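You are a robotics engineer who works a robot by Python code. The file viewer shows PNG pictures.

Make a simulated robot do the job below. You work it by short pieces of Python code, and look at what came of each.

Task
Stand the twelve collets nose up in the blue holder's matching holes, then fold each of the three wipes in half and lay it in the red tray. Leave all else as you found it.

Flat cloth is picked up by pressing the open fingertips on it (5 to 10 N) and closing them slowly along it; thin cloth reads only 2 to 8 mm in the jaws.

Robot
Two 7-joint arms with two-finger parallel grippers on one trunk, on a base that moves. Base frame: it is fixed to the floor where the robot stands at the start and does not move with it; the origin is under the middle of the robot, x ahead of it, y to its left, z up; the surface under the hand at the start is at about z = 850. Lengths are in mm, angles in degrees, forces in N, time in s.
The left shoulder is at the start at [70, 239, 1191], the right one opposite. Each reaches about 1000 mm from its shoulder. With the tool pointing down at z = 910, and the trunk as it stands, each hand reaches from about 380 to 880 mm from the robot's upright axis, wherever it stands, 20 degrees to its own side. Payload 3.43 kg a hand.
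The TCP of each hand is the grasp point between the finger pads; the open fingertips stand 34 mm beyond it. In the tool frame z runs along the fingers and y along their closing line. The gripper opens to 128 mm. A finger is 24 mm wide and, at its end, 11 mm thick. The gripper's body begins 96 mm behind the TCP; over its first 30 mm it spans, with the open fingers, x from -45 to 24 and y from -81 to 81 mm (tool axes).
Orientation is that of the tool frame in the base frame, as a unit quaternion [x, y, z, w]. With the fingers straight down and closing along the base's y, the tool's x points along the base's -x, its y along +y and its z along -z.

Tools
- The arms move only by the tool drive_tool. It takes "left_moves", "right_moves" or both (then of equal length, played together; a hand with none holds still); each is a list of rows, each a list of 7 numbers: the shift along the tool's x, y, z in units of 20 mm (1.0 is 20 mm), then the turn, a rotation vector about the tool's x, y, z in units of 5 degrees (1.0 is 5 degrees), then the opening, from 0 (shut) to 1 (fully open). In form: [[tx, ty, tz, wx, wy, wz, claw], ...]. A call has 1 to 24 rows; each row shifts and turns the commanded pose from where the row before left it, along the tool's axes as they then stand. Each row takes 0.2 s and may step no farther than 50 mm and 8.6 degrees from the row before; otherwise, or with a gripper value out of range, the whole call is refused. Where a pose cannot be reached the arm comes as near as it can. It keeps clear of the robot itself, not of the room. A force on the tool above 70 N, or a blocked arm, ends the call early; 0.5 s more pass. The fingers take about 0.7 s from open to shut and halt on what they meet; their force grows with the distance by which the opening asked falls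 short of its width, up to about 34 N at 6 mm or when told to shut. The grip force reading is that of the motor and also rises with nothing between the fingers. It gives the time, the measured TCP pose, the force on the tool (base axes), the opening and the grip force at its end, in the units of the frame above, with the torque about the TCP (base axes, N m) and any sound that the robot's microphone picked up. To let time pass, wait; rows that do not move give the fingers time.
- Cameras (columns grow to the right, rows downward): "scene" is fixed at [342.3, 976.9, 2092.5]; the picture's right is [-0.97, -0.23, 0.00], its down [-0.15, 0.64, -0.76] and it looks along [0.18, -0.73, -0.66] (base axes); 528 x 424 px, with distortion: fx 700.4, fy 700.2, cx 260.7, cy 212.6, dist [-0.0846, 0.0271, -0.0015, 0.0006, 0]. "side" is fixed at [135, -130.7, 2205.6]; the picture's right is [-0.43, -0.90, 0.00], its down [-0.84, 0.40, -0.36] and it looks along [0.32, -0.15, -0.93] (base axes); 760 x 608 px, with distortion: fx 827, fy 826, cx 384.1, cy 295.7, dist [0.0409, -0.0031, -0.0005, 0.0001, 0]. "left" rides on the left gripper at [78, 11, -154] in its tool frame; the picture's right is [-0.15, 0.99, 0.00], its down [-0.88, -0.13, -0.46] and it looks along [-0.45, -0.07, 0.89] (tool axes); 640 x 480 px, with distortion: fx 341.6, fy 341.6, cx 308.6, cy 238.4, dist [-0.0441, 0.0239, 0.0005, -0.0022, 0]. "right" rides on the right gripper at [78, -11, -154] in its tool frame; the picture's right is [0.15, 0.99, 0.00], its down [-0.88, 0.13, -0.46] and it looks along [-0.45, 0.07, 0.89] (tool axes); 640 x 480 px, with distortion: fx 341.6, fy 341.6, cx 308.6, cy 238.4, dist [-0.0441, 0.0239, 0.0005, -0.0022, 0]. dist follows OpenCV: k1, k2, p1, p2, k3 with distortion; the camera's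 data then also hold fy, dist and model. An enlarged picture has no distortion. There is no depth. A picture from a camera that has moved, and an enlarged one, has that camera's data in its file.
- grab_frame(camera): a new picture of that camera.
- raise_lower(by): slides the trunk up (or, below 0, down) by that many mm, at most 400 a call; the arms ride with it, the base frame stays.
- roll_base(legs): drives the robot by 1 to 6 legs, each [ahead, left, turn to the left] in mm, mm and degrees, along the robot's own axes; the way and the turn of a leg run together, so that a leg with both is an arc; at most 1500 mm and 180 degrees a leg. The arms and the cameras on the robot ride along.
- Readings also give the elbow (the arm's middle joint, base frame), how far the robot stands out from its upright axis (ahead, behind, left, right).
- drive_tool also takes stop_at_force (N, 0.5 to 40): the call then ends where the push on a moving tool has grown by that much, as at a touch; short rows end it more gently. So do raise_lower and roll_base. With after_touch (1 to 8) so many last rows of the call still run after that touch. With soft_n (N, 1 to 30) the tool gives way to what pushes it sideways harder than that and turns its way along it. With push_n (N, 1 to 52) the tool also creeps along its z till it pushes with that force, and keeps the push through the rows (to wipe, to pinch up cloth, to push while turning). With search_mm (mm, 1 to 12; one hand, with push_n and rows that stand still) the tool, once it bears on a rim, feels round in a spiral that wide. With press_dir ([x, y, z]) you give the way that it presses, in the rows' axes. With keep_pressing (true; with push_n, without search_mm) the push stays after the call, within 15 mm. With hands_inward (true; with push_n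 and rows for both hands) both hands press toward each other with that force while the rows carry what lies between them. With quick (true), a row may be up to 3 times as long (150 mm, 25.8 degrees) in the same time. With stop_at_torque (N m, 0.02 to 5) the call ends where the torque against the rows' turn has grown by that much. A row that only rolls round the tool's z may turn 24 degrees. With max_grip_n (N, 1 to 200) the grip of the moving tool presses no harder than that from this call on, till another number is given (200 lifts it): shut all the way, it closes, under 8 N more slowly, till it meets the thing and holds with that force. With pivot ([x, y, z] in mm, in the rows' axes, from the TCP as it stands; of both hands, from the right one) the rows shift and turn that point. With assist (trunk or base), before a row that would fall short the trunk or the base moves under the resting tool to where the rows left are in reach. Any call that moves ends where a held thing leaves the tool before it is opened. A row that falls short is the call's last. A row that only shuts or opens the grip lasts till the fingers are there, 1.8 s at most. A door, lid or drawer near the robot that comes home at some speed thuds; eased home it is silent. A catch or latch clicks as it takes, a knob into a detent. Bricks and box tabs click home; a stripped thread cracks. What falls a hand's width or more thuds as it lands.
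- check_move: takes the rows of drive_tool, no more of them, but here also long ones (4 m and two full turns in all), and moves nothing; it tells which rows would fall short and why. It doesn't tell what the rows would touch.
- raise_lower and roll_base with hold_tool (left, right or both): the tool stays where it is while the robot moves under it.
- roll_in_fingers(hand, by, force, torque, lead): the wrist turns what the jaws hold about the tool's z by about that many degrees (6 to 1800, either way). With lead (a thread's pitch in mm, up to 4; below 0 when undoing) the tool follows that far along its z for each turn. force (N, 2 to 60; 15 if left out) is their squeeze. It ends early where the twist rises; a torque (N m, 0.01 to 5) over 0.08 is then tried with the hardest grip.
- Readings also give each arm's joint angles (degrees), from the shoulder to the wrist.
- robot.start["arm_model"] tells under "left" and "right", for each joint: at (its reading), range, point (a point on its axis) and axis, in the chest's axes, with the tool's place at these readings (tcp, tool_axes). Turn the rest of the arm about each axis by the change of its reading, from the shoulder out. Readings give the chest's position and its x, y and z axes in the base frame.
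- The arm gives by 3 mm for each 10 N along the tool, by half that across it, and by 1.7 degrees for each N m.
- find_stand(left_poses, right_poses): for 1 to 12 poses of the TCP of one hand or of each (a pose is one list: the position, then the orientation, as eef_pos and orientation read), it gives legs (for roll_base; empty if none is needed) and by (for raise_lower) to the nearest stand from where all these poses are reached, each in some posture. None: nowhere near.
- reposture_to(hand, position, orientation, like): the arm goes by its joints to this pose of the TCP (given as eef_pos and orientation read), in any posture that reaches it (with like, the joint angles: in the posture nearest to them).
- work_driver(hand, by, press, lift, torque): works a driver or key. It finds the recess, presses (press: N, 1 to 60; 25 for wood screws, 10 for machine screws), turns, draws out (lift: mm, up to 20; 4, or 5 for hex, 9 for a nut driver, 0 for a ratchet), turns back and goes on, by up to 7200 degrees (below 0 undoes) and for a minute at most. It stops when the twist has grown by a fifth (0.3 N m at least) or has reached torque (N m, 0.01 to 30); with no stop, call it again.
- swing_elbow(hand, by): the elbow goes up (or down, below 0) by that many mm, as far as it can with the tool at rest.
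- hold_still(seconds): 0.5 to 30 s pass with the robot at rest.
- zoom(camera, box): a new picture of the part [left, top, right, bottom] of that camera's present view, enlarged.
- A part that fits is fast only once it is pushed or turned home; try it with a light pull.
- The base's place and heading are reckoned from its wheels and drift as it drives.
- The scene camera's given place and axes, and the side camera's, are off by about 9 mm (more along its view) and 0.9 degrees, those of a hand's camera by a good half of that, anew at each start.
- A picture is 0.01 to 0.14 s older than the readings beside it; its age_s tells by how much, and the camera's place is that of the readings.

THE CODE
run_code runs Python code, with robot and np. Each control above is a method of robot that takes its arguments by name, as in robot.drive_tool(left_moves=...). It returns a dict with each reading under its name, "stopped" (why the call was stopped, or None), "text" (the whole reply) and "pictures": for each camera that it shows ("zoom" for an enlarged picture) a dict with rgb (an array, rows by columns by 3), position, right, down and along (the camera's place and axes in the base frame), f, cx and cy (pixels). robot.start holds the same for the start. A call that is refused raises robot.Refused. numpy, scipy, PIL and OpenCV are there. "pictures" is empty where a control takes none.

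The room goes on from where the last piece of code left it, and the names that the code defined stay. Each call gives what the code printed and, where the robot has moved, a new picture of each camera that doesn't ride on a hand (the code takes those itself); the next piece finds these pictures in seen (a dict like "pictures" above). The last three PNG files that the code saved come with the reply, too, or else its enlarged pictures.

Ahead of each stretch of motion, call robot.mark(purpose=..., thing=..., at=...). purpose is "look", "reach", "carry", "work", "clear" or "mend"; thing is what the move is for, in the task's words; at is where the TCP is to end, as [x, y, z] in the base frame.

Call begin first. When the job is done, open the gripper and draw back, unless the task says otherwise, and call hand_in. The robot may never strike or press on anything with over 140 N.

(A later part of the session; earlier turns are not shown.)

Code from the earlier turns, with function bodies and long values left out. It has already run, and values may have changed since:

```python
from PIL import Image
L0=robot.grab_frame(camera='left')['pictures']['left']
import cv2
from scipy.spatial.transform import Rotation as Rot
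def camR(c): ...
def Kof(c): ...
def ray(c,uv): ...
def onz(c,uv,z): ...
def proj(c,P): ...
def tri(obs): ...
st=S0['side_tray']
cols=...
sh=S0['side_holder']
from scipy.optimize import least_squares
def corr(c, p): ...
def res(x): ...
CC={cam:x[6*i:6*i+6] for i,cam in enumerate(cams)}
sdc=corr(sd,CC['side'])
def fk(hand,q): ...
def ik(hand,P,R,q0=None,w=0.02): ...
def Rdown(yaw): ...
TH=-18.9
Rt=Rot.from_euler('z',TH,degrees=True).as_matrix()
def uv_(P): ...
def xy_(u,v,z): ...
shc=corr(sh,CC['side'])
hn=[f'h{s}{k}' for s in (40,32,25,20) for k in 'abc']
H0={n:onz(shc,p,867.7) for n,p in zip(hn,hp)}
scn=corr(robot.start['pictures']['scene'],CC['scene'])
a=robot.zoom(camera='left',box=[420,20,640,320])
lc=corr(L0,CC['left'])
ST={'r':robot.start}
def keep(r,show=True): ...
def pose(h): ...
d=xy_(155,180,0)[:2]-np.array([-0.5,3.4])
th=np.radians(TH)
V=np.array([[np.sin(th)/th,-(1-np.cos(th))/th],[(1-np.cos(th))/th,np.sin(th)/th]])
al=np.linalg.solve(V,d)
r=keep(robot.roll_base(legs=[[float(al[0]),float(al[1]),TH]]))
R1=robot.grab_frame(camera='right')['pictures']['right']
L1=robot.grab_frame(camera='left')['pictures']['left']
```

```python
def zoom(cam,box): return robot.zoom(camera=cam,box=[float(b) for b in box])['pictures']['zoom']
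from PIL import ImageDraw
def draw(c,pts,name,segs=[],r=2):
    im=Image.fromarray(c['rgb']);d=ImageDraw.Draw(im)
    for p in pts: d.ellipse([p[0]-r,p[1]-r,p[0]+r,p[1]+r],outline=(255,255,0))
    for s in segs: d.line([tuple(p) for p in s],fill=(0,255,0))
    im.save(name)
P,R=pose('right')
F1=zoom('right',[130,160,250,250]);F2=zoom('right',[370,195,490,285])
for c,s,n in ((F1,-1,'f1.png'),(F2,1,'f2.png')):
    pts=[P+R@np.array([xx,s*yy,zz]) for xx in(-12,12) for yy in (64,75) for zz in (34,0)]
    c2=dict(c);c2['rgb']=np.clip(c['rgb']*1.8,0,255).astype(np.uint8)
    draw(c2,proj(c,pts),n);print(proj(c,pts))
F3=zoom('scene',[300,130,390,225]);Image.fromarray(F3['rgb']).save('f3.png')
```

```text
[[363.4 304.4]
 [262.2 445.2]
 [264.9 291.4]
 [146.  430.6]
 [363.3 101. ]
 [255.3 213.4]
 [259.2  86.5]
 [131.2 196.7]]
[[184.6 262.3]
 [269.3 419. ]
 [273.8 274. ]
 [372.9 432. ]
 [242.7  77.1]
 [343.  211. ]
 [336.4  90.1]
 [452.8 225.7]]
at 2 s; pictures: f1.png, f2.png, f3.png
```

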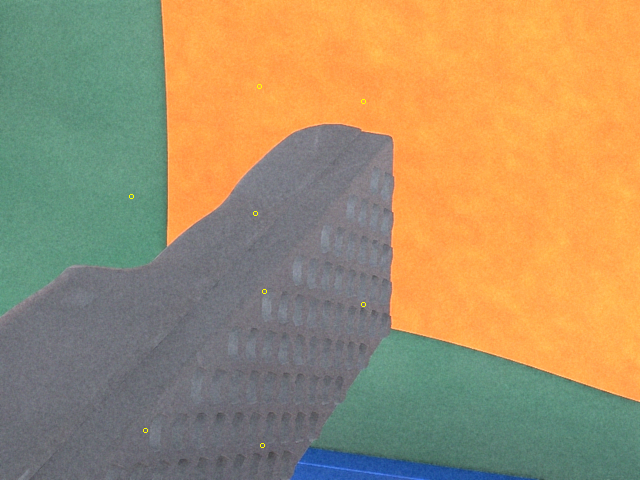

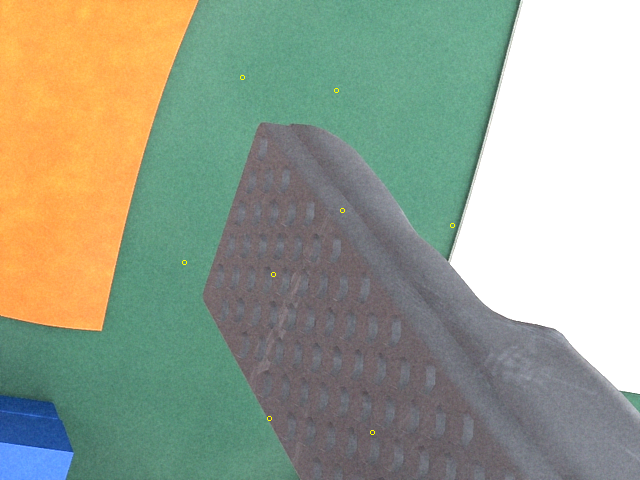

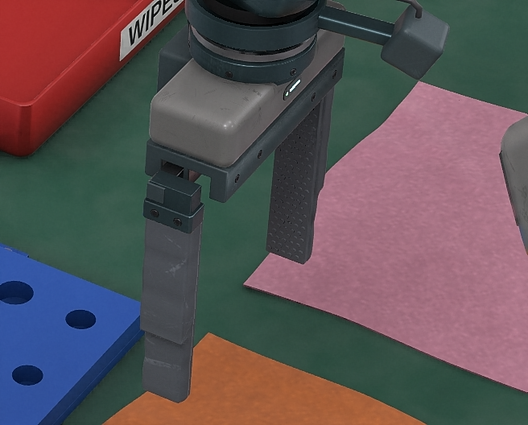

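```python
from scipy.spatial.transform import Slerp
FING=[(F1,P+R@np.array([11.7,-64,34]),(392,136)),(F1,P+R@np.array([-11.7,-64,34]),(390,329)),(F2,P+R@np.array([11.7,64,34]),(261,123)),(F2,P+R@np.array([-11.7,64,34]),(203,294))]
HZ1=zoom('right',[165,225,345,360])
def RD(yaw): return Rdown(TH+yaw)
def dense(p0,R0,g0,wps,blend):
    # wps: (pos,R or None,opening mm or None,vmax)
    Ps=[np.array(p0,float)];Rs=[R0];Gs=[g0];Vs=[]
    for w in wps:
        Ps.append(np.array(w[0],float));Rs.append(Rs[-1] if w[1] is None else w[1]);Gs.append(Gs[-1] if w[2] is None else w[2]);Vs.append(w[3])
    n=len(wps);L=[max(np.linalg.norm(Ps[i+1]-Ps[i]),1e-6) for i in range(n)]
    Ps=np.array(Ps);s=np.linspace(0,n,400*n+1)
    pos=np.array([np.interp(s,np.arange(n+1),Ps[:,k]) for k in range(3)]).T
    bl=blend if hasattr(blend,'__len__') else [blend]*n
    for i in range(1,n):
        b=bl[i-1]
        if b<=0: continue
        a0=min(b/L[i-1],0.5 if i>1 else 0.8);a1=min(b/L[i],0.5 if i<n-1 else 0.8)
        A=Ps[i]+(Ps[i-1]-Ps[i])*a0;B=Ps[i]+(Ps[i+1]-Ps[i])*a1
        m=(s>=i-a0)&(s<=i+a1);t=np.where(s[m]<i,0.5*(s[m]-(i-a0))/a0,0.5+0.5*(s[m]-i)/a1)[:,None]
        pos[m]=(1-t)**2*A+2*t*(1-t)*Ps[i]+t**2*B
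    sl=Slerp(np.arange(n+1),Rot.from_matrix(np.array(Rs)));rot=sl(s)
    g=np.interp(s,np.arange(n+1),Gs);vm=np.array([Vs[min(int(x),n-1)] for x in s],float)
    return s,pos,sl,rot,g,vm
def timed(h,wps,blend=40,acc=500,start=None):
    p0,R0=pose(h) if start is None else start
    s,pos,sl,rot,g,vm=dense(p0,R0,GR[h],wps,blend)
    ds=np.maximum(np.linalg.norm(np.diff(pos,axis=0),axis=1),np.degrees((rot[1:]*rot[:-1].inv()).magnitude())*6.0)+1e-6
    v=vm.copy();v[0]=v[-1]=15
    for i in range(len(ds)): v[i+1]=min(v[i+1],np.sqrt(v[i]**2+2*acc*ds[i]))
    for i in range(len(ds)-1,-1,-1): v[i]=min(v[i],np.sqrt(v[i+1]**2+2*acc*ds[i]))
    t=np.concatenate([[0],np.cumsum(2*ds/(v[1:]+v[:-1]))])
    return dict(p0=p0,R0=R0,s=s,pos=pos,sl=sl,g=g,t=t)
def torows(p,R,seq):
    rows=[]
    for q,Rq,g in seq:
        rows.append([float(x) for x in list(R.T@(q-p)/20)+list(np.degrees(Rot.from_matrix(R.T@Rq).as_rotvec())/5)+[np.clip(g/128,0,1)]]);p,R=q,Rq
    return rows
def sample(T,N):
    tt=np.linspace(0,T['t'][-1],N+1)[1:];ss=np.clip(np.interp(tt,T['t'],T['s']),0,T['s'][-1])
    return [(np.array([np.interp(x,T['s'],T['pos'][:,k]) for k in range(3)]),T['sl'](x).as_matrix(),np.interp(x,T['s'],T['g'])) for x in ss]
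GR={'left':128,'right':128}
def plan(blend=40,**hw):
    Ts={h:timed(h,w,blend) for h,w in hw.items()}
    N=max(1,int(np.ceil(max(T['t'][-1] for T in Ts.values())/0.2)))
    return {h+'_moves':torows(T['p0'],T['R0'],sample(T,N)) for h,T in Ts.items()}
def run(mv,show=True,**kw):
    N=len(next(iter(mv.values())));k=int(np.ceil(N/24));m=int(np.ceil(N/k))
    for i in range(0,N,m):
        part={a:b[i:i+m] for a,b in mv.items()}
        r=robot.drive_tool(**part,**kw)
        for a,b in part.items(): GR[a[:-6]]=b[-1][6]*128
        if r['stopped']: break
    return keep(r,show)
mv=plan(right=[(xy_(790,-130,1000),RD(0),128,220)],left=[(xy_(700,500,1060),RD(0),128,220)])
print(len(mv['right_moves']),robot.check_move(**mv)['text'])
robot.mark(purpose='reach',thing='collet 40',at=xy_(790,-130,1000).tolist())
r=run(mv)
R2=robot.grab_frame(camera='right')['pictures']['right'];Image.fromarray(R2['rgb']).save('r.png')
```

```text
8 every row is in reach
t 5.0 stopped: None
  left uvz [ 698.4  500.6 1060.6] ypr [-0.1 -0.  -0.1] F [0. 0. 0.] w 128.1 0.0 q [  99.   58.  -84.  112.  -81.  100. -124.] el [ 481.  756. 1232.]
  right uvz [ 788.4 -129.6 1001.2] ypr [-0.1  0.1 -0. ] F [-0.1  0.5 -0.4] w 128.1 0.1 q [  89.   46.  -80.   95.  -90.   99. -132.] el [ 538. -355. 1187.]
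at 5 s; pictures: scene, side, r.png
```

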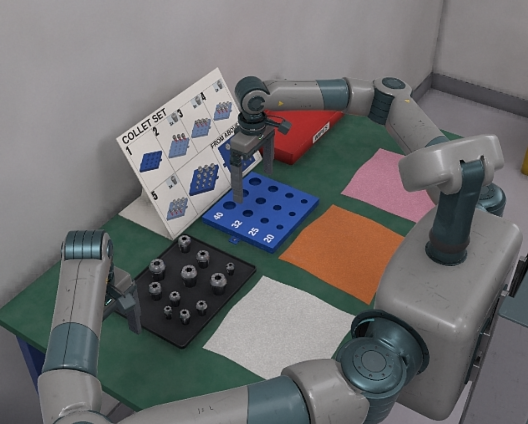

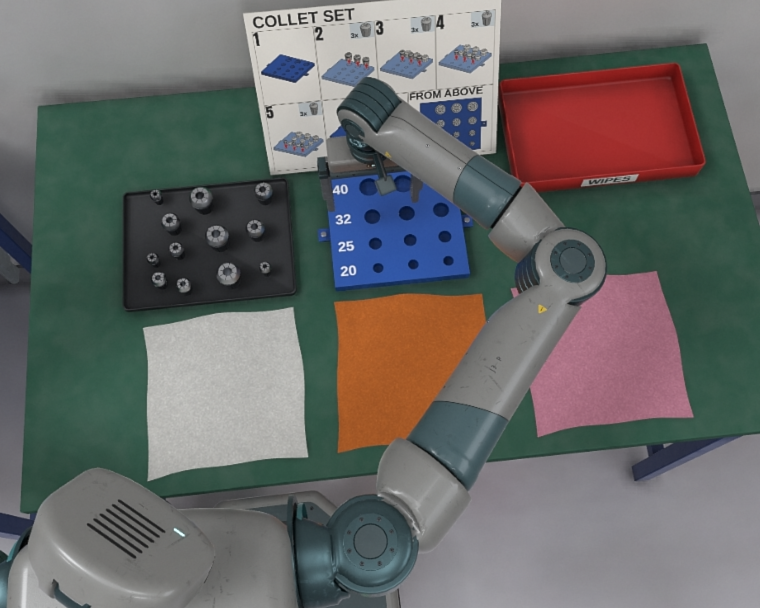

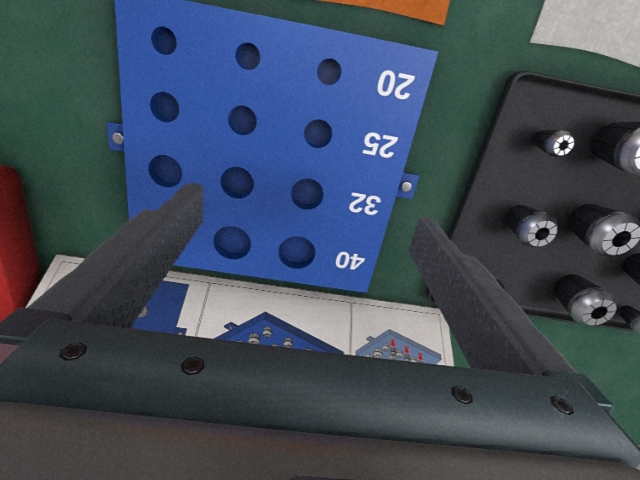

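```python
from scipy.ndimage import map_coordinates,gaussian_filter
def onz_many(c,uv,z):
    d=c.get('dist',np.zeros(5));p=cv2.undistortPoints(np.array(uv,float)[:,None],Kof(c),np.array(d,float))[:,0]
    v=np.c_[p,np.ones(len(p))]@camR(c).T;o=np.array(c['position']);return o+v*((z-o[2])/v[:,2])[:,None]
def fitcirc(c,P,r0,span,sign=1,chan='sum',iters=3,fixr=False,sm=1.0):
    # edge of a level circle; sign=1: brighter outside
    im=c['rgb'].astype(float);im=im.sum(2) if chan=='sum' else im[...,chan];im=gaussian_filter(np.log(im+20),sm)
    P=np.array(P,float);r=r0;an=np.linspace(0,2*np.pi,120,endpoint=False);U=np.c_[np.cos(an),np.sin(an),0*an]
    for it in range(iters):
        sp=span/(1.8**it);rr=np.linspace(max(r-sp,0.3),r+sp,81)
        uv=proj(c,(P+U[:,None]*rr[None,:,None]).reshape(-1,3))
        v=map_coordinates(im,[uv[:,1],uv[:,0]],order=1,cval=np.nan).reshape(120,81)
        g=np.gradient(v,axis=1);g=np.abs(g) if sign==0 else g*sign
        ok=~np.isnan(g).any(1);g=np.nan_to_num(g);k=g.argmax(1);ok&=(k>0)&(k<80)
        if ok.sum()<25: return None
        E=(P+U*rr[k][:,None])[ok]
        f=lambda x:np.linalg.norm(E[:,:2]-x[:2],axis=1)-(r0 if fixr else x[2])
        s=least_squares(f,[P[0],P[1],r],loss='cauchy',f_scale=0.25 if it else 0.6)
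        P[:2]=s.x[:2];r=r0 if fixr else s.x[2]
    inl=np.abs(s.fun)<0.35
    return dict(P=P,r=r,n=int(inl.sum()),uv=proj(c,P)[0],E=proj(c,E[inl]))
HR={'40':17.5,'32':14.2,'25':11.3,'20':9.1}
HE=np.zeros(6)
# hand-eye shift from the fingers alone, as a first guess
s=least_squares(lambda p:np.concatenate([np.concatenate([(proj(corr(c,p),X)[0]-uv)/2 for c,X,uv in FING]),p[:3]/3,p[3:]/.35]),np.zeros(6));HE=s.x
with np.printoptions(precision=2):print(HE,s.fun)
HZ2=zoom('right',[90,10,430,285])
OBS=[]  # (raw cam, name, uv, sigma in px)
def holes_in(c,guess,names_,save=None,span=4,add=True):
    cc=corr(c,HE);pts=[];out={}
    for n in names_:
        f=fitcirc(cc,guess[n],HR[n[1:3]],span,1,chan=2)
        if f is None: print(n,'none');continue
        with np.printoptions(precision=2):print(n,uv_(f['P']),round(f['r'],2),f['n'])
        pts+=list(f['E']);out[n]=f
        if add and f['n']>70: OBS.append((c,n,f['uv'],c['f']/1500))
    if save: draw(c,pts,save,r=0.6)
    return out
g=onz(corr(R2,HE),(237,182),867.7)-H0['h32b'];print(g)
G={n:H0[n]+g for n in hn}
o=holes_in(HZ2,G,[n for n in hn if n!='h40c'],'a.png')
g=onz(corr(R1,HE),(258,285),867.7)-H0['h20b'];print(g)
o=holes_in(HZ1,{n:H0[n]+g for n in hn},hn[6:],'b.png')
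```

```text
[-2.16 -3.71 -1.3   0.02 -0.08 -0.56] [ 0.34 -0.26 -0.16  0.74  0.07 -1.83 -0.34  1.34 -0.72 -1.24 -0.43  0.06 -0.23 -1.6 ]
[-6.6 -8.8  0. ]
h40a [ 868.28 -130.85  867.7 ] 17.76 109
h40b [ 867.4  -192.92  867.7 ] 17.8 110
h32a [ 808.16 -129.87  867.7 ] 14.33 117
h32b [ 807.27 -191.86  867.7 ] 14.35 117
h32c [ 806.29 -253.97  867.7 ] 14.37 111
h25a [ 755.18 -128.95  867.7 ] 11.39 118
h25b [ 754.24 -190.91  867.7 ] 11.44 117
h25c [ 753.25 -252.93  867.7 ] 11.45 118
h20a [ 708.37 -128.25  867.7 ] 9.12 120
h20b [ 707.31 -190.09  867.7 ] 9.17 120
h20c [ 706.27 -252.05  867.7 ] 9.2 118
[-4.8 -9.   0. ]
h25a [ 756.22 -129.37  867.7 ] 11.55 120
h25b [ 755.41 -191.55  867.7 ] 11.53 120
h25c [ 754.62 -253.86  867.7 ] 11.55 119
h20a [ 708.88 -128.63  867.7 ] 9.26 120
h20b [ 708.04 -190.77  867.7 ] 9.29 120
h20c [ 707.25 -253.    867.7 ] 9.3 120
at 5 s; pictures: a.png, b.png
```

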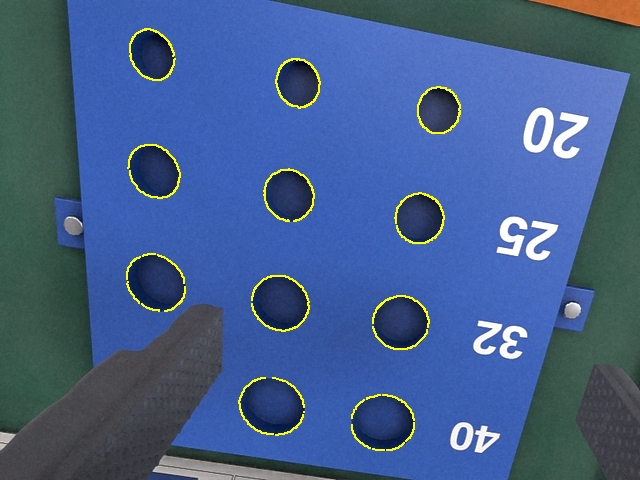

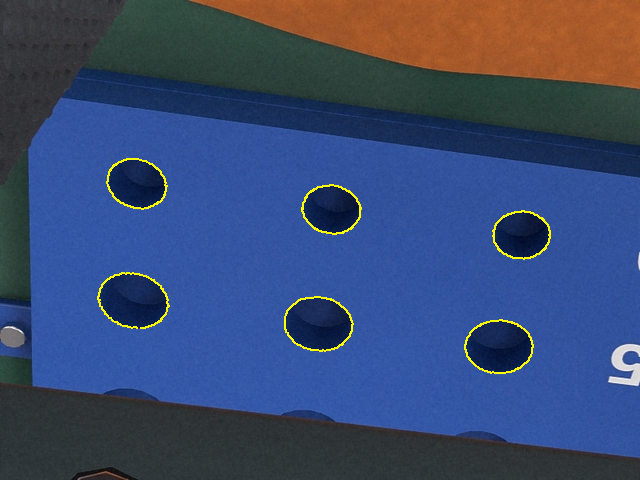

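```python
CZ2=zoom('right',[460,100,640,340]);Image.fromarray(CZ2['rgb']).save('a.png')
# drift of the base frame, from the holes
A=np.array([H0[n][:2] for n in hn if n!='h40c']);B=np.array([onz(corr(c,HE),uv,867.7)[:2] for c,n,uv,s in OBS if c is HZ2])
def rigid2(A,B):
    a,b=A.mean(0),B.mean(0);M=(A-a).T@(B-b);t=np.arctan2(M[0,1]-M[1,0],M[0,0]+M[1,1]);Rr=np.array([[np.cos(t),-np.sin(t)],[np.sin(t),np.cos(t)]])
    return Rr,b-Rr@a,np.degrees(t)
Rr,tt,ang=rigid2(A,B);print(ang,tt)
stc=corr(st,CC['side']);CH={'40':46,'32':40,'25':34,'20':31.5};CD={'40':41,'32':33,'25':26,'20':21}
C0={}
for k in sorted(cols):
    p=onz(stc,cols[k][0],850+CH[k[:2]]);p[:2]=Rr@p[:2]+tt;C0[k]=p;print(k,uv_(p))
for k,uv in (('20c',(562,145)),('32c',(543,232)),('32a',(600,313)),('40b',(622,238))): print(k,uv_(onz(corr(R2,HE),uv,850+CH[k[:2]])))
tgt=C0['40a'].copy();tgt[2]=975
mv=plan(right=[(tgt,RD(0),58,220)])
print(len(mv['right_moves']),robot.check_move(**mv)['text'])
robot.mark(purpose='reach',thing='collet 40',at=tgt.tolist())
r=run(mv);print(uv_(tgt))
R3=robot.grab_frame(camera='right')['pictures']['right'];Image.fromarray(R3['rgb']).save('r.png')
```

```text
-0.5264046816311794 [-2.  -2.5]
20a [894.2 249.7 881.5]
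20b [771.5 258.1 881.5]
20c [730.4  65.8 881.5]
25a [783.9 217.2 884. ]
25b [731.1 248.6 884. ]
25c [714.7 207.1 884. ]
32a [875.6  58.2 890. ]
32b [835.1 224.6 890. ]
32c [804.2  77.7 890. ]
40a [873.8 168.2 896. ]
40b [796.  143.9 896. ]
40c [722.5 128.4 896. ]
20c [729.9  64.8 881.5]
32c [801.9  78.2 890. ]
32a [877.2 177.4 890. ]
40b [794.2 144.4 896. ]
9 every row is in reach
t 7.4 stopped: None
  left uvz [ 698.4  500.4 1060.9] ypr [-0.1 -0.  -0.1] F [ 0.3 -0.1 -0.2] w 128.1 0.0 q [  99.   58.  -84.  112.  -81.  101. -124.] el [ 482.  755. 1232.]
  right uvz [873.8 169.  975.8] ypr [-0.2 -0.2  0. ] F [-0.5 -0.1  0.3] w 58.1 0.0 q [  89.    7.  -83.   63.  -95.   96. -125.] el [ 649.  -89. 1184.]
[873.8 168.2 975. ]
at 7 s; pictures: scene, side, a.png, r.png
```

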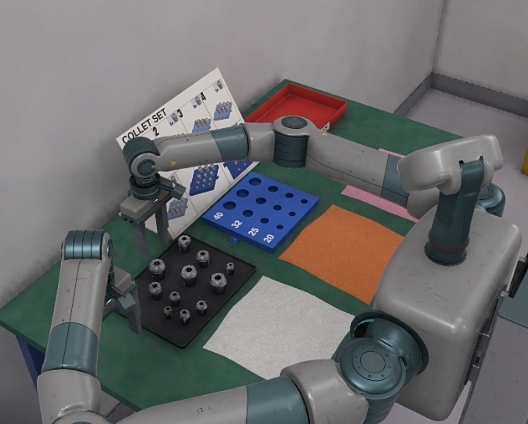

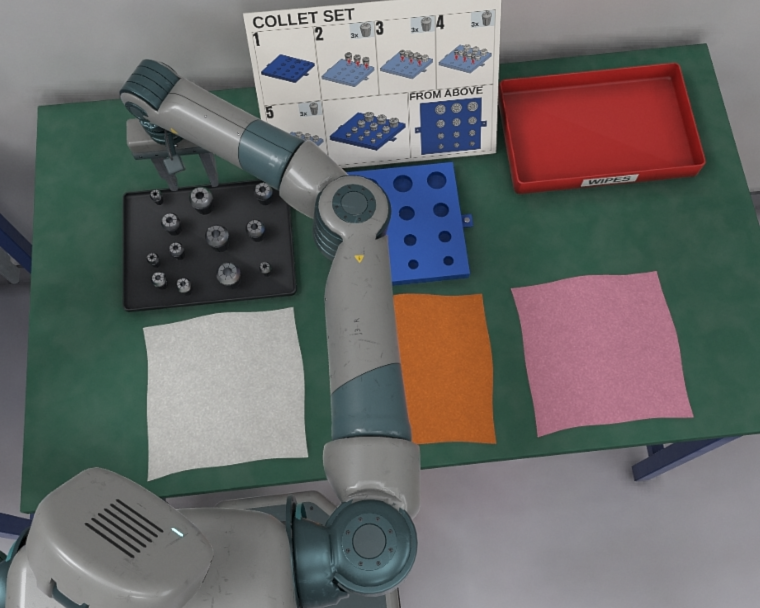

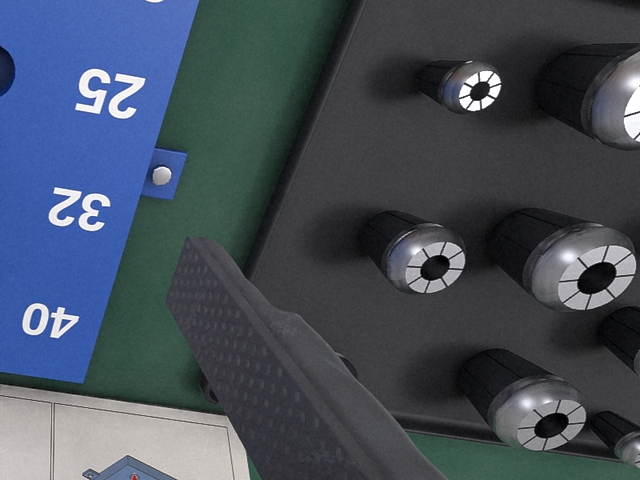

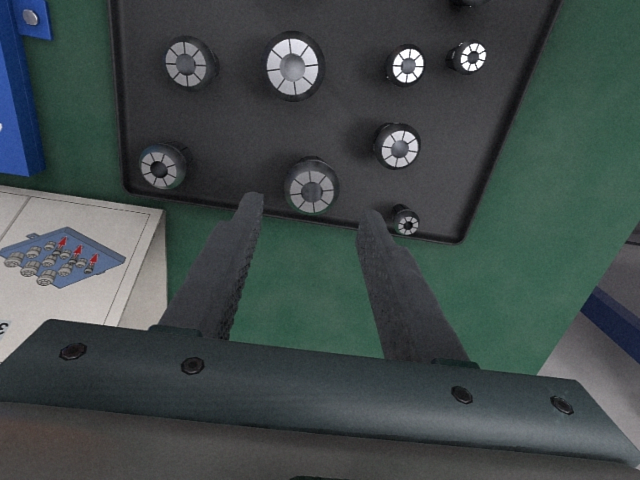

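```python
from scipy.optimize import minimize
def fitnose(c,P,D,span=4):
    im=np.log(c['rgb'].astype(float).sum(2)+30)
    pxmm=c['f']/np.linalg.norm(P-c['position'])
    hp_=gaussian_filter(im,max(0.6,0.2*pxmm))-gaussian_filter(im,max(2,1.0*pxmm))
    rr=np.linspace(0.21*D,0.33*D,8)
    def sc(x,y,ph):
        an=ph+np.arange(8)*np.pi/4
        Q=np.array([x,y,P[2]])+(np.c_[np.cos(an),np.sin(an),0*an][:,None]*rr[None,:,None]).reshape(-1,3)
        uv=proj(c,Q);return map_coordinates(hp_,[uv[:,1],uv[:,0]],order=1,cval=0).mean()
    # coarse search on a rectified patch
    res_=0.25;n=int((span+0.36*D)/res_)+2;gx=np.arange(-n,n+1)*res_;X,Y=np.meshgrid(gx,gx)
    uv=proj(c,np.c_[X.ravel()+P[0],Y.ravel()+P[1],np.full(X.size,P[2])])
    pa=map_coordinates(hp_,[uv[:,1],uv[:,0]],order=1,cval=0).reshape(X.shape);m=int(span/res_)
    best=(1e9,)
    for ph in np.radians(np.arange(0,45,1.5)):
        acc=np.zeros((2*m+1,2*m+1))
        for a in ph+np.arange(8)*np.pi/4:
            for q in rr:
                i,j=int(round(q*np.sin(a)/res_)),int(round(q*np.cos(a)/res_));acc+=np.clip(pa[n+i-m:n+i+m+1,n+j-m:n+j+m+1],-0.15,0.15)
        k=np.unravel_index(acc.argmin(),acc.shape)
        if acc[k]<best[0]:best=(acc[k],P[0]+(k[1]-m)*res_,P[1]+(k[0]-m)*res_,ph)
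    x0=np.array(best[1:]);s=minimize(lambda x:sc(*x),x0,method='Nelder-Mead',options=dict(initial_simplex=x0+np.vstack([np.zeros(3),np.diag([.2,.2,.02])]),xatol=1e-3,fatol=1e-5))
    Q=np.array([s.x[0],s.x[1],P[2]]);an=s.x[2]+np.arange(8)*np.pi/4
    E=proj(c,Q+(np.c_[np.cos(an),np.sin(an),0*an][:,None]*rr[None,[0,-1],None]).reshape(-1,3))
    return dict(P=Q,score=s.fun,uv=proj(c,Q)[0],E=E)
def noses_in(c,guess,names_,save=None,cc=None,add=True,span=4):
    cc=corr(c,HE) if cc is None else cc;pts=[];out={}
    for n in names_:
        f=fitnose(cc,guess[n],CD[n[:2]],span);out[n]=f;pts+=list(f['E'])
        with np.printoptions(precision=2):print(n,uv_(f['P']),round(f['score'],2))
        if add: OBS.append((c,n,f['uv'],c['f']/1500))
    if save: draw(c,pts,save,r=1)
    return out
CZ3a=zoom('right',[120,15,350,225]);CZ3b=zoom('right',[250,20,510,245])
o=noses_in(CZ3a,C0,['32a','32c','40a','40b'],'a.png')
o=noses_in(CZ3b,C0,['40a','40b','25a','20b','32b','20a'],'b.png')
o=noses_in(CZ2,C0,['20c','32c','40b','40a'],'c.png')
```

```text
32a [875.1   58.79 890.  ] -0.7
32c [803.63  78.51 890.  ] -0.65
40a [873.35 169.54 896.  ] -0.68
40b [795.36 145.36 896.  ] -0.75
40a [873.3  169.54 896.  ] -0.67
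40b [795.36 145.38 896.  ] -0.75
25a [782.93 218.48 884.  ] -0.8
20b [771.05 259.52 881.5 ] -0.71
32b [834.69 225.57 890.  ] -0.75
20a [894.28 251.08 881.5 ] -0.46
20c [729.8   66.27 881.5 ] -0.44
32c [803.54  78.19 890.  ] -0.4
40b [795.22 144.34 896.  ] -0.43
40a [873.   168.87 896.  ] -0.32
at 7 s; pictures: a.png, b.png, c.png
```

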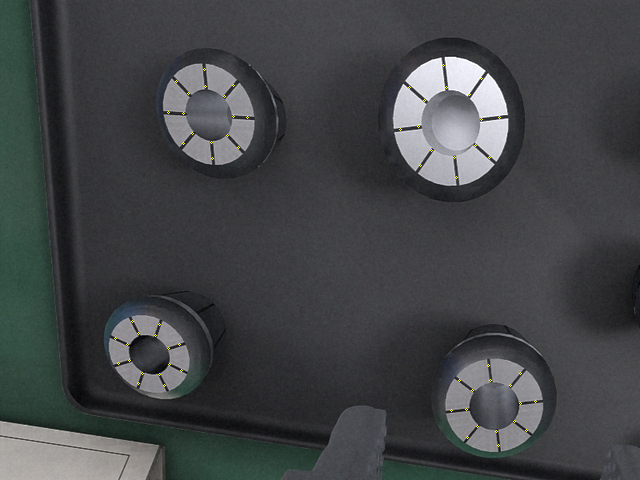

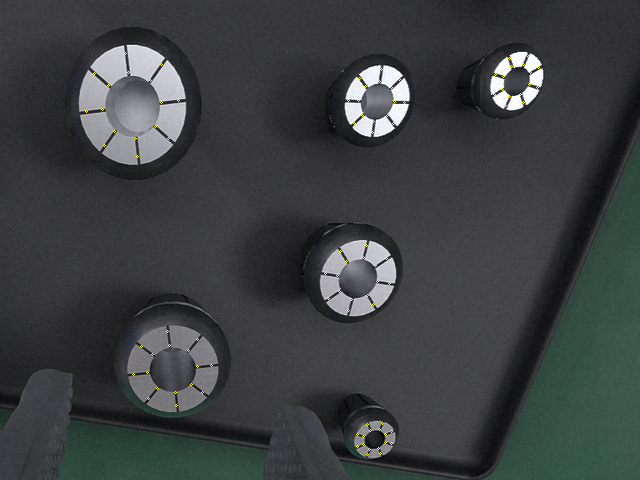

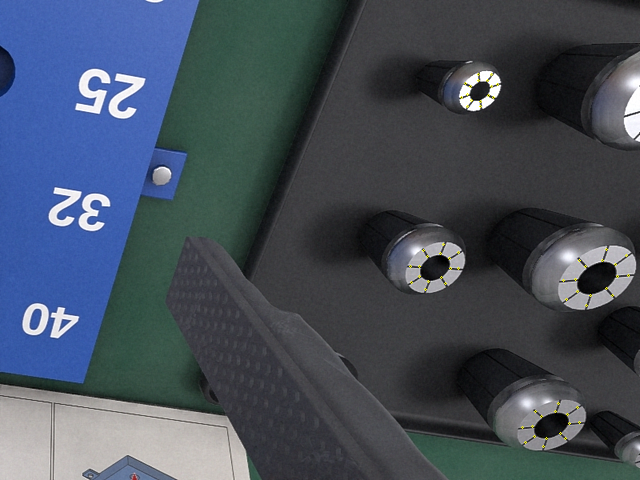

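```python
SOBS=[]
g={k:onz(stc,cols[k][0],850+CH[k[:2]]) for k in cols}
for k in cols:
    f=fitnose(stc,g[k],CD[k[:2]],2);SOBS.append((st,k,f['uv']))
for n in hn:
    f=fitcirc(shc,H0[n],HR[n[1:3]],2,1,chan=2);SOBS.append((sh,n,f['uv']))
cn=sorted(cols)
def bundle(verbose=True):
    global HE,C1,H1
    keys=sorted({tuple(np.round(o[0]['position'],0)) for o in OBS})
    idx=[keys.index(tuple(np.round(o[0]['position'],0))) for o in OBS]
    rowu=[0,-60,-113,-160]
    def unpack(x):
        he=x[:6];sp=x[6:12];zc=x[12];hz=x[13:17];ru=np.r_[0,x[17:20]]
        C={n:np.r_[x[20+2*i:22+2*i],zc+CH[n[:2]]] for i,n in enumerate(cn)}
        a=np.radians(hz[3]);e1=np.array([np.cos(a),np.sin(a),0]);e2=np.array([np.sin(a),-np.cos(a),0])
        H={n:hz[:3]+e1*ru[i//3]+e2*62*(i%3) for i,n in enumerate(hn)}
        return he,sp,C,H,x[44:].reshape(-1,6)
    def f(x):
        he,sp,C,H,pp=unpack(x);W={**C,**H};r=[]
        for (c,n,uv,s),i in zip(OBS,idx): r+=list((proj(corr(c,he+pp[i]),W[n])[0]-uv)/s)
        for c,n,uv in SOBS: r+=list((proj(corr(c,sp),W[n])[0]-uv)/0.7)
        for c,X,uv in FING: r+=list((proj(corr(c,he),X)[0]-uv)/3)
        r+=list(he[:3]/3)+list(he[3:]/.35)+list((sp-CC['side'])/[30,30,5,2,2,2])+list((pp/[.4,.4,.4,.08,.08,.08]).ravel())
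        return np.array(r)
    x0=np.r_[HE,CC['side'],850,G['h40a'],TH-.9,rowu[1:],np.concatenate([C0[n][:2] for n in cn]),np.zeros(6*len(keys))]
    s=least_squares(f,x0,loss='soft_l1');he,sp,C1,H1,pp=unpack(s.x);HE=he
    if verbose:
      with np.printoptions(precision=2):
        print('cost',s.cost,len(s.fun),'HE',he,'tray z',s.x[12],'rows',s.x[17:20]);print(pp)
        for n in cn:print(n,uv_(C1[n]))
        for n in hn:print(n,uv_(H1[n]))
    return s
s=bundle();SP=s.x[6:12]
# hole depth: floor circle
c=corr(HZ2,HE);pts=[]
for n in ['h40a','h32a','h25c','h20c','h25b','h32b']:
    an=np.linspace(0,2*np.pi,40);U=np.c_[np.cos(an),np.sin(an),0*an]
    pts+=list(proj(c,H1[n]+U*(HR[n[1:3]]+.2)-[0,0,12]))
c2=dict(c);c2['rgb']=np.clip(c['rgb']*2.2,0,255).astype(np.uint8);draw(c2,pts,'a.png',r=.5)
c=corr(HZ1,HE);pts=[]
for n in hn[6:]: pts+=list(proj(c,H1[n]+U*(HR[n[1:3]]+.2)-[0,0,12]))
c2=dict(c);c2['rgb']=np.clip(c['rgb']*2.2,0,255).astype(np.uint8);draw(c2,pts,'b.png',r=.5)
c=corr(CZ2,HE);pts=[]
for n in ['20c','32c','40b']:
    D=CD[n[:2]];L=CH[n[:2]]
    for dz,rr in ((L,.37*D),(.25*L,D/2)): pts+=list(proj(c,C1[n]+U*rr-[0,0,dz]))
c2=dict(c);c2['rgb']=np.clip(c['rgb']*2.5,0,255).astype(np.uint8);draw(c2,pts,'c.png',r=.5)
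im=Image.open('c.png').crop((340,30,640,330)).resize((900,900),Image.LANCZOS);im.save('c.png')
```

```text
cost 4.235080194165745 148 HE [-3.27 -2.61 -1.13  0.32  0.2  -0.44] tray z 850.503999488841 rows [ -59.97 -112.94 -159.91]
[[ 0.08  0.02  0.05 -0.    0.03 -0.  ]
 [-0.01  0.05 -0.01 -0.   -0.   -0.  ]
 [-0.08 -0.07 -0.02  0.02 -0.01  0.  ]]
20a [893.71 251.01 882.  ]
20b [770.6  259.75 882.  ]
20c [729.43  67.1  882.  ]
25a [782.53 218.57 884.5 ]
25b [730.01 250.34 884.5 ]
25c [713.49 208.33 884.5 ]
32a [874.42  59.27 890.5 ]
32b [834.33 225.55 890.5 ]
32c [803.29  78.72 890.5 ]
40a [872.83 169.51 896.5 ]
40b [795.08 145.36 896.5 ]
40c [721.49 129.65 896.5 ]
h40a [ 867.79 -130.44  867.32]
h40b [ 866.78 -192.43  867.32]
h40c [ 865.77 -254.42  867.32]
h32a [ 807.82 -129.46  867.32]
h32b [ 806.81 -191.46  867.32]
h32c [ 805.8  -253.45  867.32]
h25a [ 754.87 -128.6   867.32]
h25b [ 753.86 -190.59  867.32]
h25c [ 752.85 -252.58  867.32]
h20a [ 707.9  -127.84  867.32]
h20b [ 706.89 -189.83  867.32]
h20c [ 705.88 -251.82  867.32]
at 7 s; pictures: a.png, b.png, c.png
```

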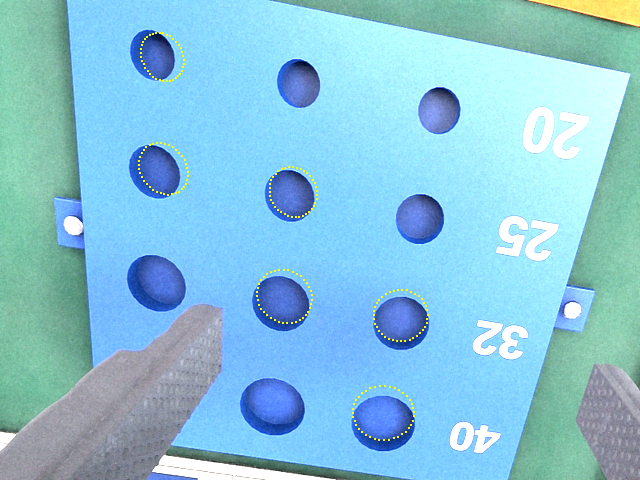

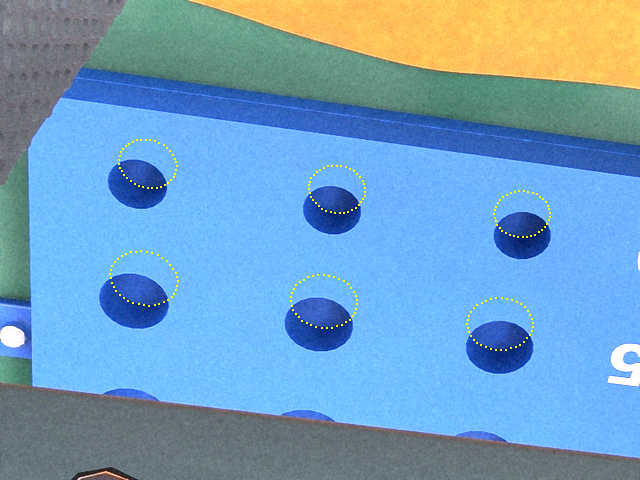

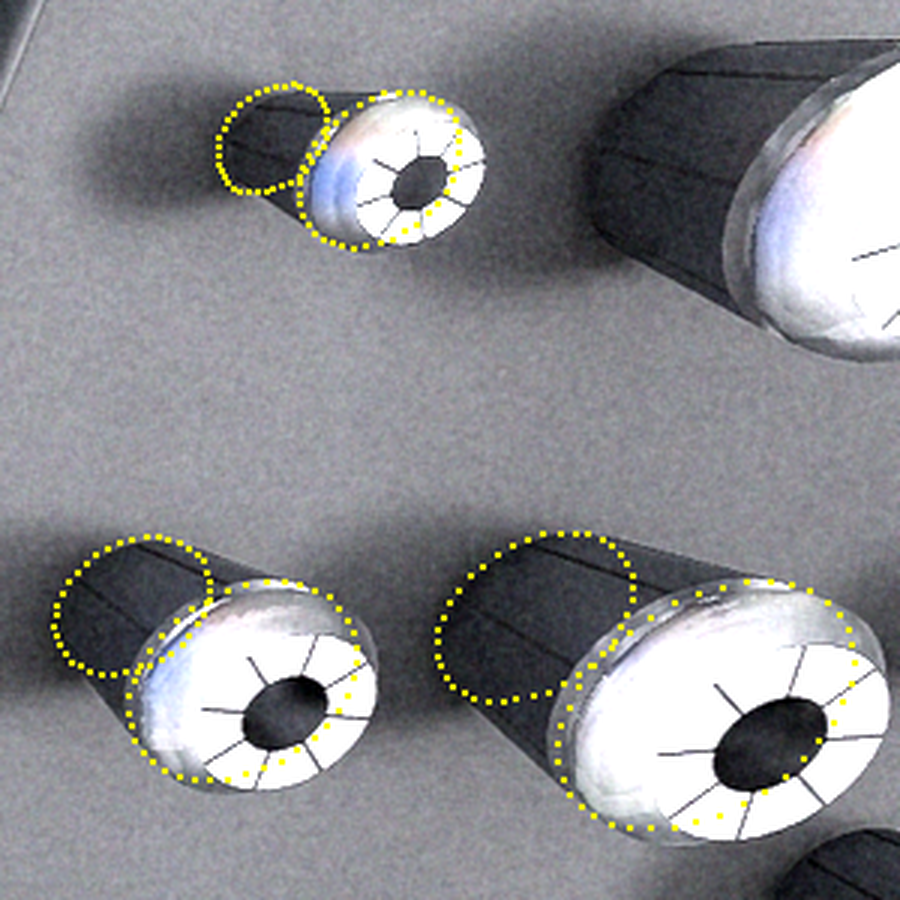

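```python
GD={'40':24,'32':20,'25':16.5,'20':15}
def gpos(n): return C1[n]+[0,0,34-GD[n[:2]]]
def still(h,w,n=1): return [[0,0,0,0,0,0,w/128]]*n
n='40a';tgt=gpos(n)
robot.mark(purpose='reach',thing='collet 40',at=tgt.tolist())
mv=plan(right=[(tgt,RD(0),55,130)])
r=run(mv);print(uv_(tgt))
Z=zoom('right',[230,130,400,300]);o=noses_in(Z,C1,[n],'a.png')
P,R=pose('right');print('in tool',R.T@(o[n]['P']-P))
```

```text
t 8.9 stopped: None
  left uvz [ 698.3  500.8 1060.7] ypr [-0.1 -0.  -0.1] F [ 0.  -0.1  0.1] w 128.1 0.0 q [  99.   58.  -84.  112.  -81.  101. -124.] el [ 482.  755. 1232.]
  right uvz [872.  169.2 906.7] ypr [ 0.1 -0.  -0.1] F [-0.2 -0.1  0.2] w 54.9 0.0 q [  84.    7.  -85.   63.  -98.   91. -125.] el [ 647.  -89. 1145.]
[872.8 169.5 906.5]
40a [872.6  169.63 896.5 ] -0.73
in tool [-0.6  0.5 10.2]
at 9 s; pictures: scene, side, a.png
```

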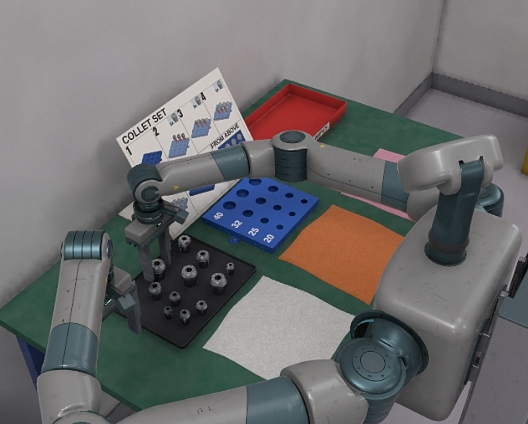

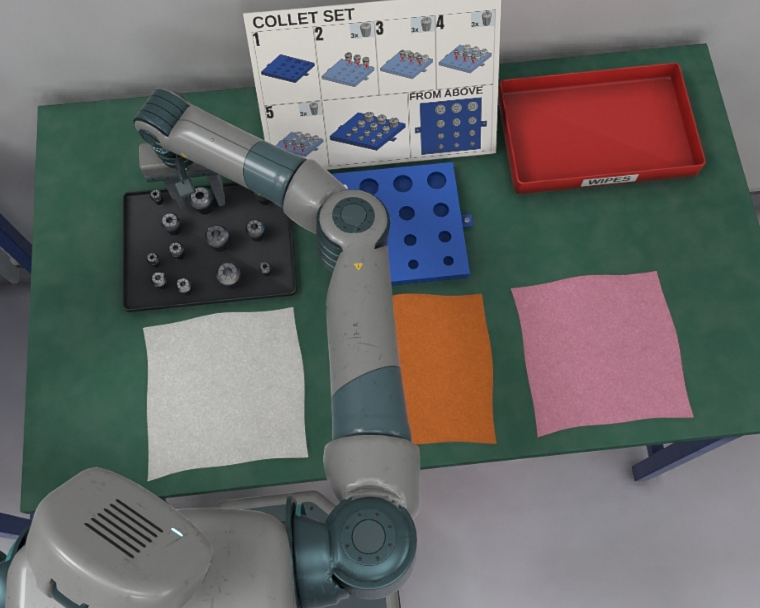

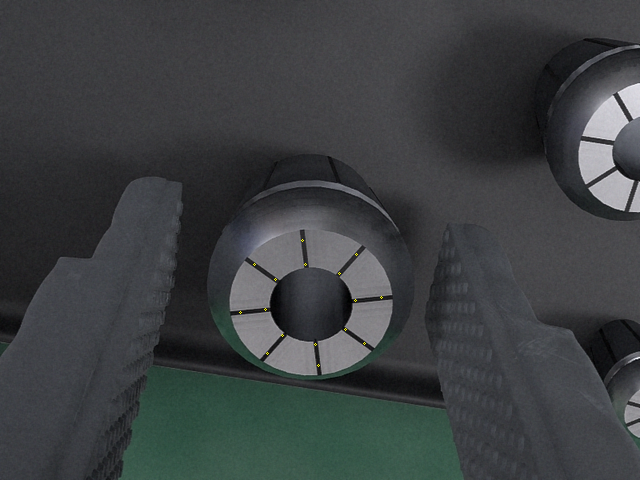

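```python
def inhand(D,zt,save=None,guess=(0,0)):
    Z=zoom('right',[240,160,390,310]);P,R=pose('right');cc=corr(Z,HE)
    f=fitnose(cc,P+R@np.array([guess[0],guess[1],zt]),D,3)
    if save: draw(Z,f['E'],save,r=1)
    return R.T@(f['P']-P),f['P'],f['score']
def grip(h,w,show=True,**kw):
    r=robot.drive_tool(**{h+'_moves':still(h,w)},**kw);GR[h]=w;return keep(r,show)
robot.mark(purpose='reach',thing='collet 40',at=tgt.tolist())
grip('right',30)
print(inhand(41,10.2))
P,R=pose('right');h=H1['h40c'];zp=P[2]
hov=np.r_[h[:2],zp+16.8+9]
robot.mark(purpose='carry',thing='collet 40',at=np.r_[h[:2],zp+4.8].tolist())
mv=plan(right=[(np.r_[P[:2],975],RD(0),None,150),(np.r_[h[:2],975],None,None,230),(hov,None,None,120)],blend=[28,35])
r=run(mv);print(uv_(hov))
print(inhand(41,10.2,'a.png'))
Z=zoom('right',[200,20,600,320]);Image.fromarray(Z['rgb']).save('b.png')
Zs=zoom('scene',[215,150,303,220]);Image.fromarray(Zs['rgb']).save('c.png')
```

```text
t 9.4 stopped: None
  left uvz [ 698.4  500.8 1060.7] ypr [-0.1 -0.  -0.1] F [0.2 0.1 0.1] w 128.1 0.0 q [  99.   58.  -84.  112.  -81.  101. -124.] el [ 482.  755. 1232.]
  right uvz [872.3 169.5 906.6] ypr [ 0.1 -0.1 -0.3] F [-0.4 -0.5  0.1] w 38.8 30.4 q [  84.    7.  -85.   62.  -98.   91. -125.] el [ 647.  -88. 1146.]
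(array([-0.4,  0. , 10.2]), array([ 880.6, -122.4,  896.4]), np.float64(-0.7538378087991744))
t 13.6 stopped: None
  left uvz [ 698.5  499.6 1061. ] ypr [-0.1  0.   0. ] F [ 0.1 -0.1 -0.7] w 128.1 0.2 q [  99.   58.  -84.  112.  -81.  100. -124.] el [ 481.  756. 1232.]
  right uvz [ 866.2 -255.5  929.6] ypr [0.1 0.2 0.4] F [-0.5  0.3 -3.1] w 38.8 30.2 q [  84.   46.  -82.   69.  -95.   92. -158.] el [ 538. -354. 1160.]
[ 865.8 -254.4  932.4]
(array([-0.4,  0. , 10.2]), array([ 737.1, -522.3,  919.4]), np.float64(-0.8148397445399189))
at 14 s; pictures: scene, side, a.png, b.png, c.png
```

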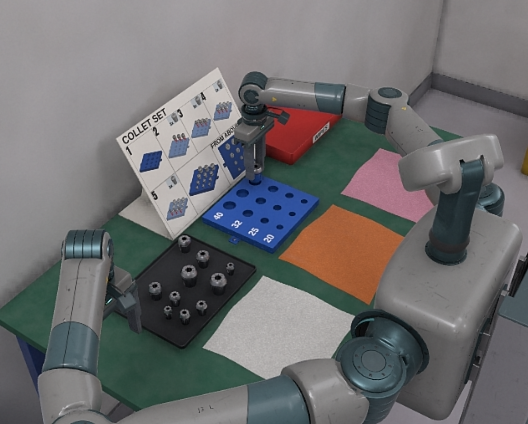

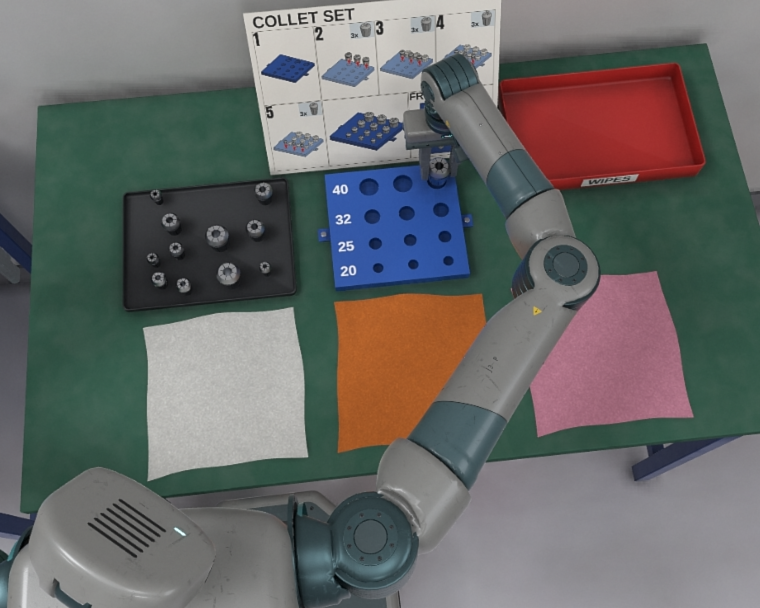

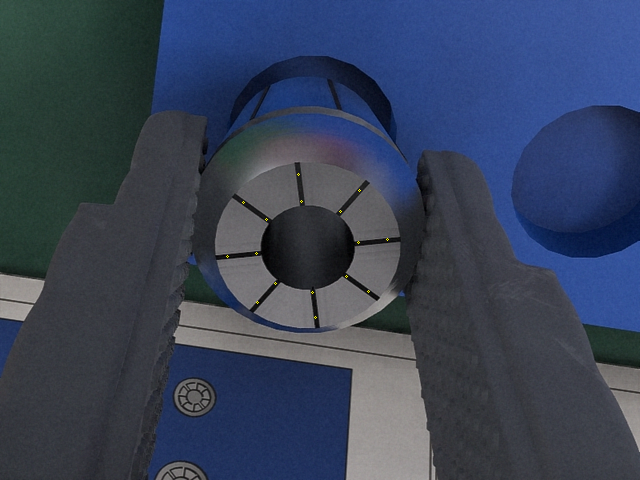

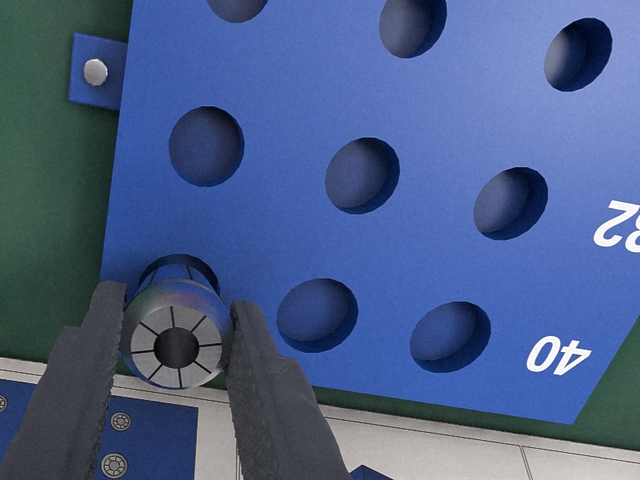

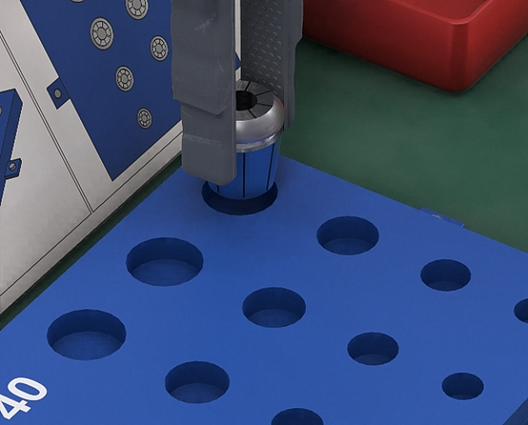

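```python
CMD={h:pose(h) for h in ('left','right')}
CMD['right']=(pose('right')[0]+[0,0,.9],RD(0)@Rot.from_matrix(RD(0).T@pose('right')[1]).as_matrix())
def plan(blend=40,**hw):
    Ts={h:timed(h,w,blend,start=CMD[h]) for h,w in hw.items()}
    N=max(1,int(np.ceil(max(T['t'][-1] for T in Ts.values())/0.2)))
    return {h+'_moves':torows(T['p0'],T['R0'],sample(T,N)) for h,T in Ts.items()}
def integ(h,rows):
    p,R=CMD[h]
    for w in rows: p=p+R@(np.array(w[:3])*20);R=R@Rot.from_rotvec(np.radians(np.array(w[3:6])*5)).as_matrix()
    CMD[h]=(p,R)
def run(mv,show=True,**kw):
    N=len(next(iter(mv.values())));k=int(np.ceil(N/24));m=int(np.ceil(N/k))
    for i in range(0,N,m):
        part={a:b[i:i+m] for a,b in mv.items()}
        r=robot.drive_tool(**part,**kw);ST['r']=r
        for a,b in part.items():
            h=a[:-6];GR[h]=b[-1][6]*128;integ(h,b)
            if r['stopped'] or 'push_n' in kw: CMD[h]=pose(h)
        if r['stopped']: break
    return keep(r,show)
def cmderr(h):
    p,R=pose(h);return uv_(p-CMD[h][0]),Rt.T@np.degrees(Rot.from_matrix(R@CMD[h][1].T).as_rotvec())
o=holes_in(Z,H1,['h32c','h32b','h40b','h40a','h25b'],span=2)
off=np.mean([o[n]['P']-H1[n] for n in ['h32c','h32b','h40b']],0)
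ih,Pn,_=inhand(41,10.2);P,R=pose('right')
bot=Pn+R@[0,0,46]
d=H1['h40c']+off-(bot+Pn)/2;d[2]=0
with np.printoptions(precision=2):print(uv_(off),uv_(bot),uv_(d))
p,Rc=CMD['right'];dz=bot[2]-855.3
mv=plan(right=[(p+d+[0,0,-4],RD(0),None,25),(p+d+[0,0,-dz-2.5],None,None,25)],blend=0)
print(len(mv['right_moves']),dz)
r=run(mv,stop_at_force=5);print(r['text'])
print(inhand(41,10.2,'a.png'))
```

```text
h32c [ 806.26 -252.98  867.32] 14.33 118
h32b [ 807.22 -191.01  867.32] 14.38 118
h40b [ 867.15 -192.02  867.32] 17.77 112
h40a [ 868.2  -130.    867.32] 17.76 112
h25b [ 754.22 -190.17  867.32] 11.52 79
[0.41 0.44 0.  ] [ 866.4  -255.08  873.4 ] [-0.3   1.27  0.  ]
5 18.101909358434455
t 15.0 stopped: None
  left uvz [ 698.3  499.9 1061.2] ypr [-0.1  0.   0. ] F [ 0.1 -0.1 -0.5] w 128.1 0.0 q [  99.   58.  -84.  112.  -81.  100. -124.] el [ 481.  756. 1232.]
  right uvz [ 866.2 -254.   910.5] ypr [ 0.1 -0.  -0.1] F [-0.8  0.6 -1.7] w 38.8 30.4 q [  83.   46.  -82.   69.  -96.   90. -158.] el [ 538. -353. 1152.]
clock: 15.0
left_eef_pos: [822.6, 246.7, 1061.2]
left_orientation: [0.165, 0.986, 0.0, 0.0]
left_wrist_force: [0.1, -0.1, -0.5]
left_ft_torque: [0.02, 0.03, 0.02]
left_grip_width: 128.1
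left_grip_force: 0.0
left_joint angles: [98.8, 57.8, -83.9, 111.9, -80.6, 100.5, -124.2]
left_elbow: [700.0, 559.0, 1232.0]
right_eef_pos: [737.2, -520.9, 910.5]
right_orientation: [0.163, 0.987, -0.001, 0.0]
right_wrist_force: [-0.8, 0.6, -1.7]
right_ft_torque: [-0.14, -0.11, 0.01]
right_grip_width: 38.8
right_grip_force: 30.4
right_joint angles: [82.6, 45.6, -82.4, 69.1, -95.8, 90.1, -157.5]
right_elbow: [395.0, -508.0, 1152.0]
right joints allow a turn about the tool's z of: [330.0, -10.0]
trunk travel left (down, up): [-671.0, 269.0]
robot x, y, heading: [204.2, 117.3, -19.6]
stands out: [770.0, 300.0, 660.0, 600.0]
chest position: [205.7, 113.4, 1188.8]
chest axes: [[0.9426, -0.3339, -0.0044], [0.3339, 0.9426, 0.0001], [0.0041, -0.0016, 1.0]]
(array([-0.5,  0.1, 10.2]), array([ 737.7, -521. ,  900.3]), np.float64(-0.8172797635301672))
at 15 s; pictures: scene, side, a.png
```

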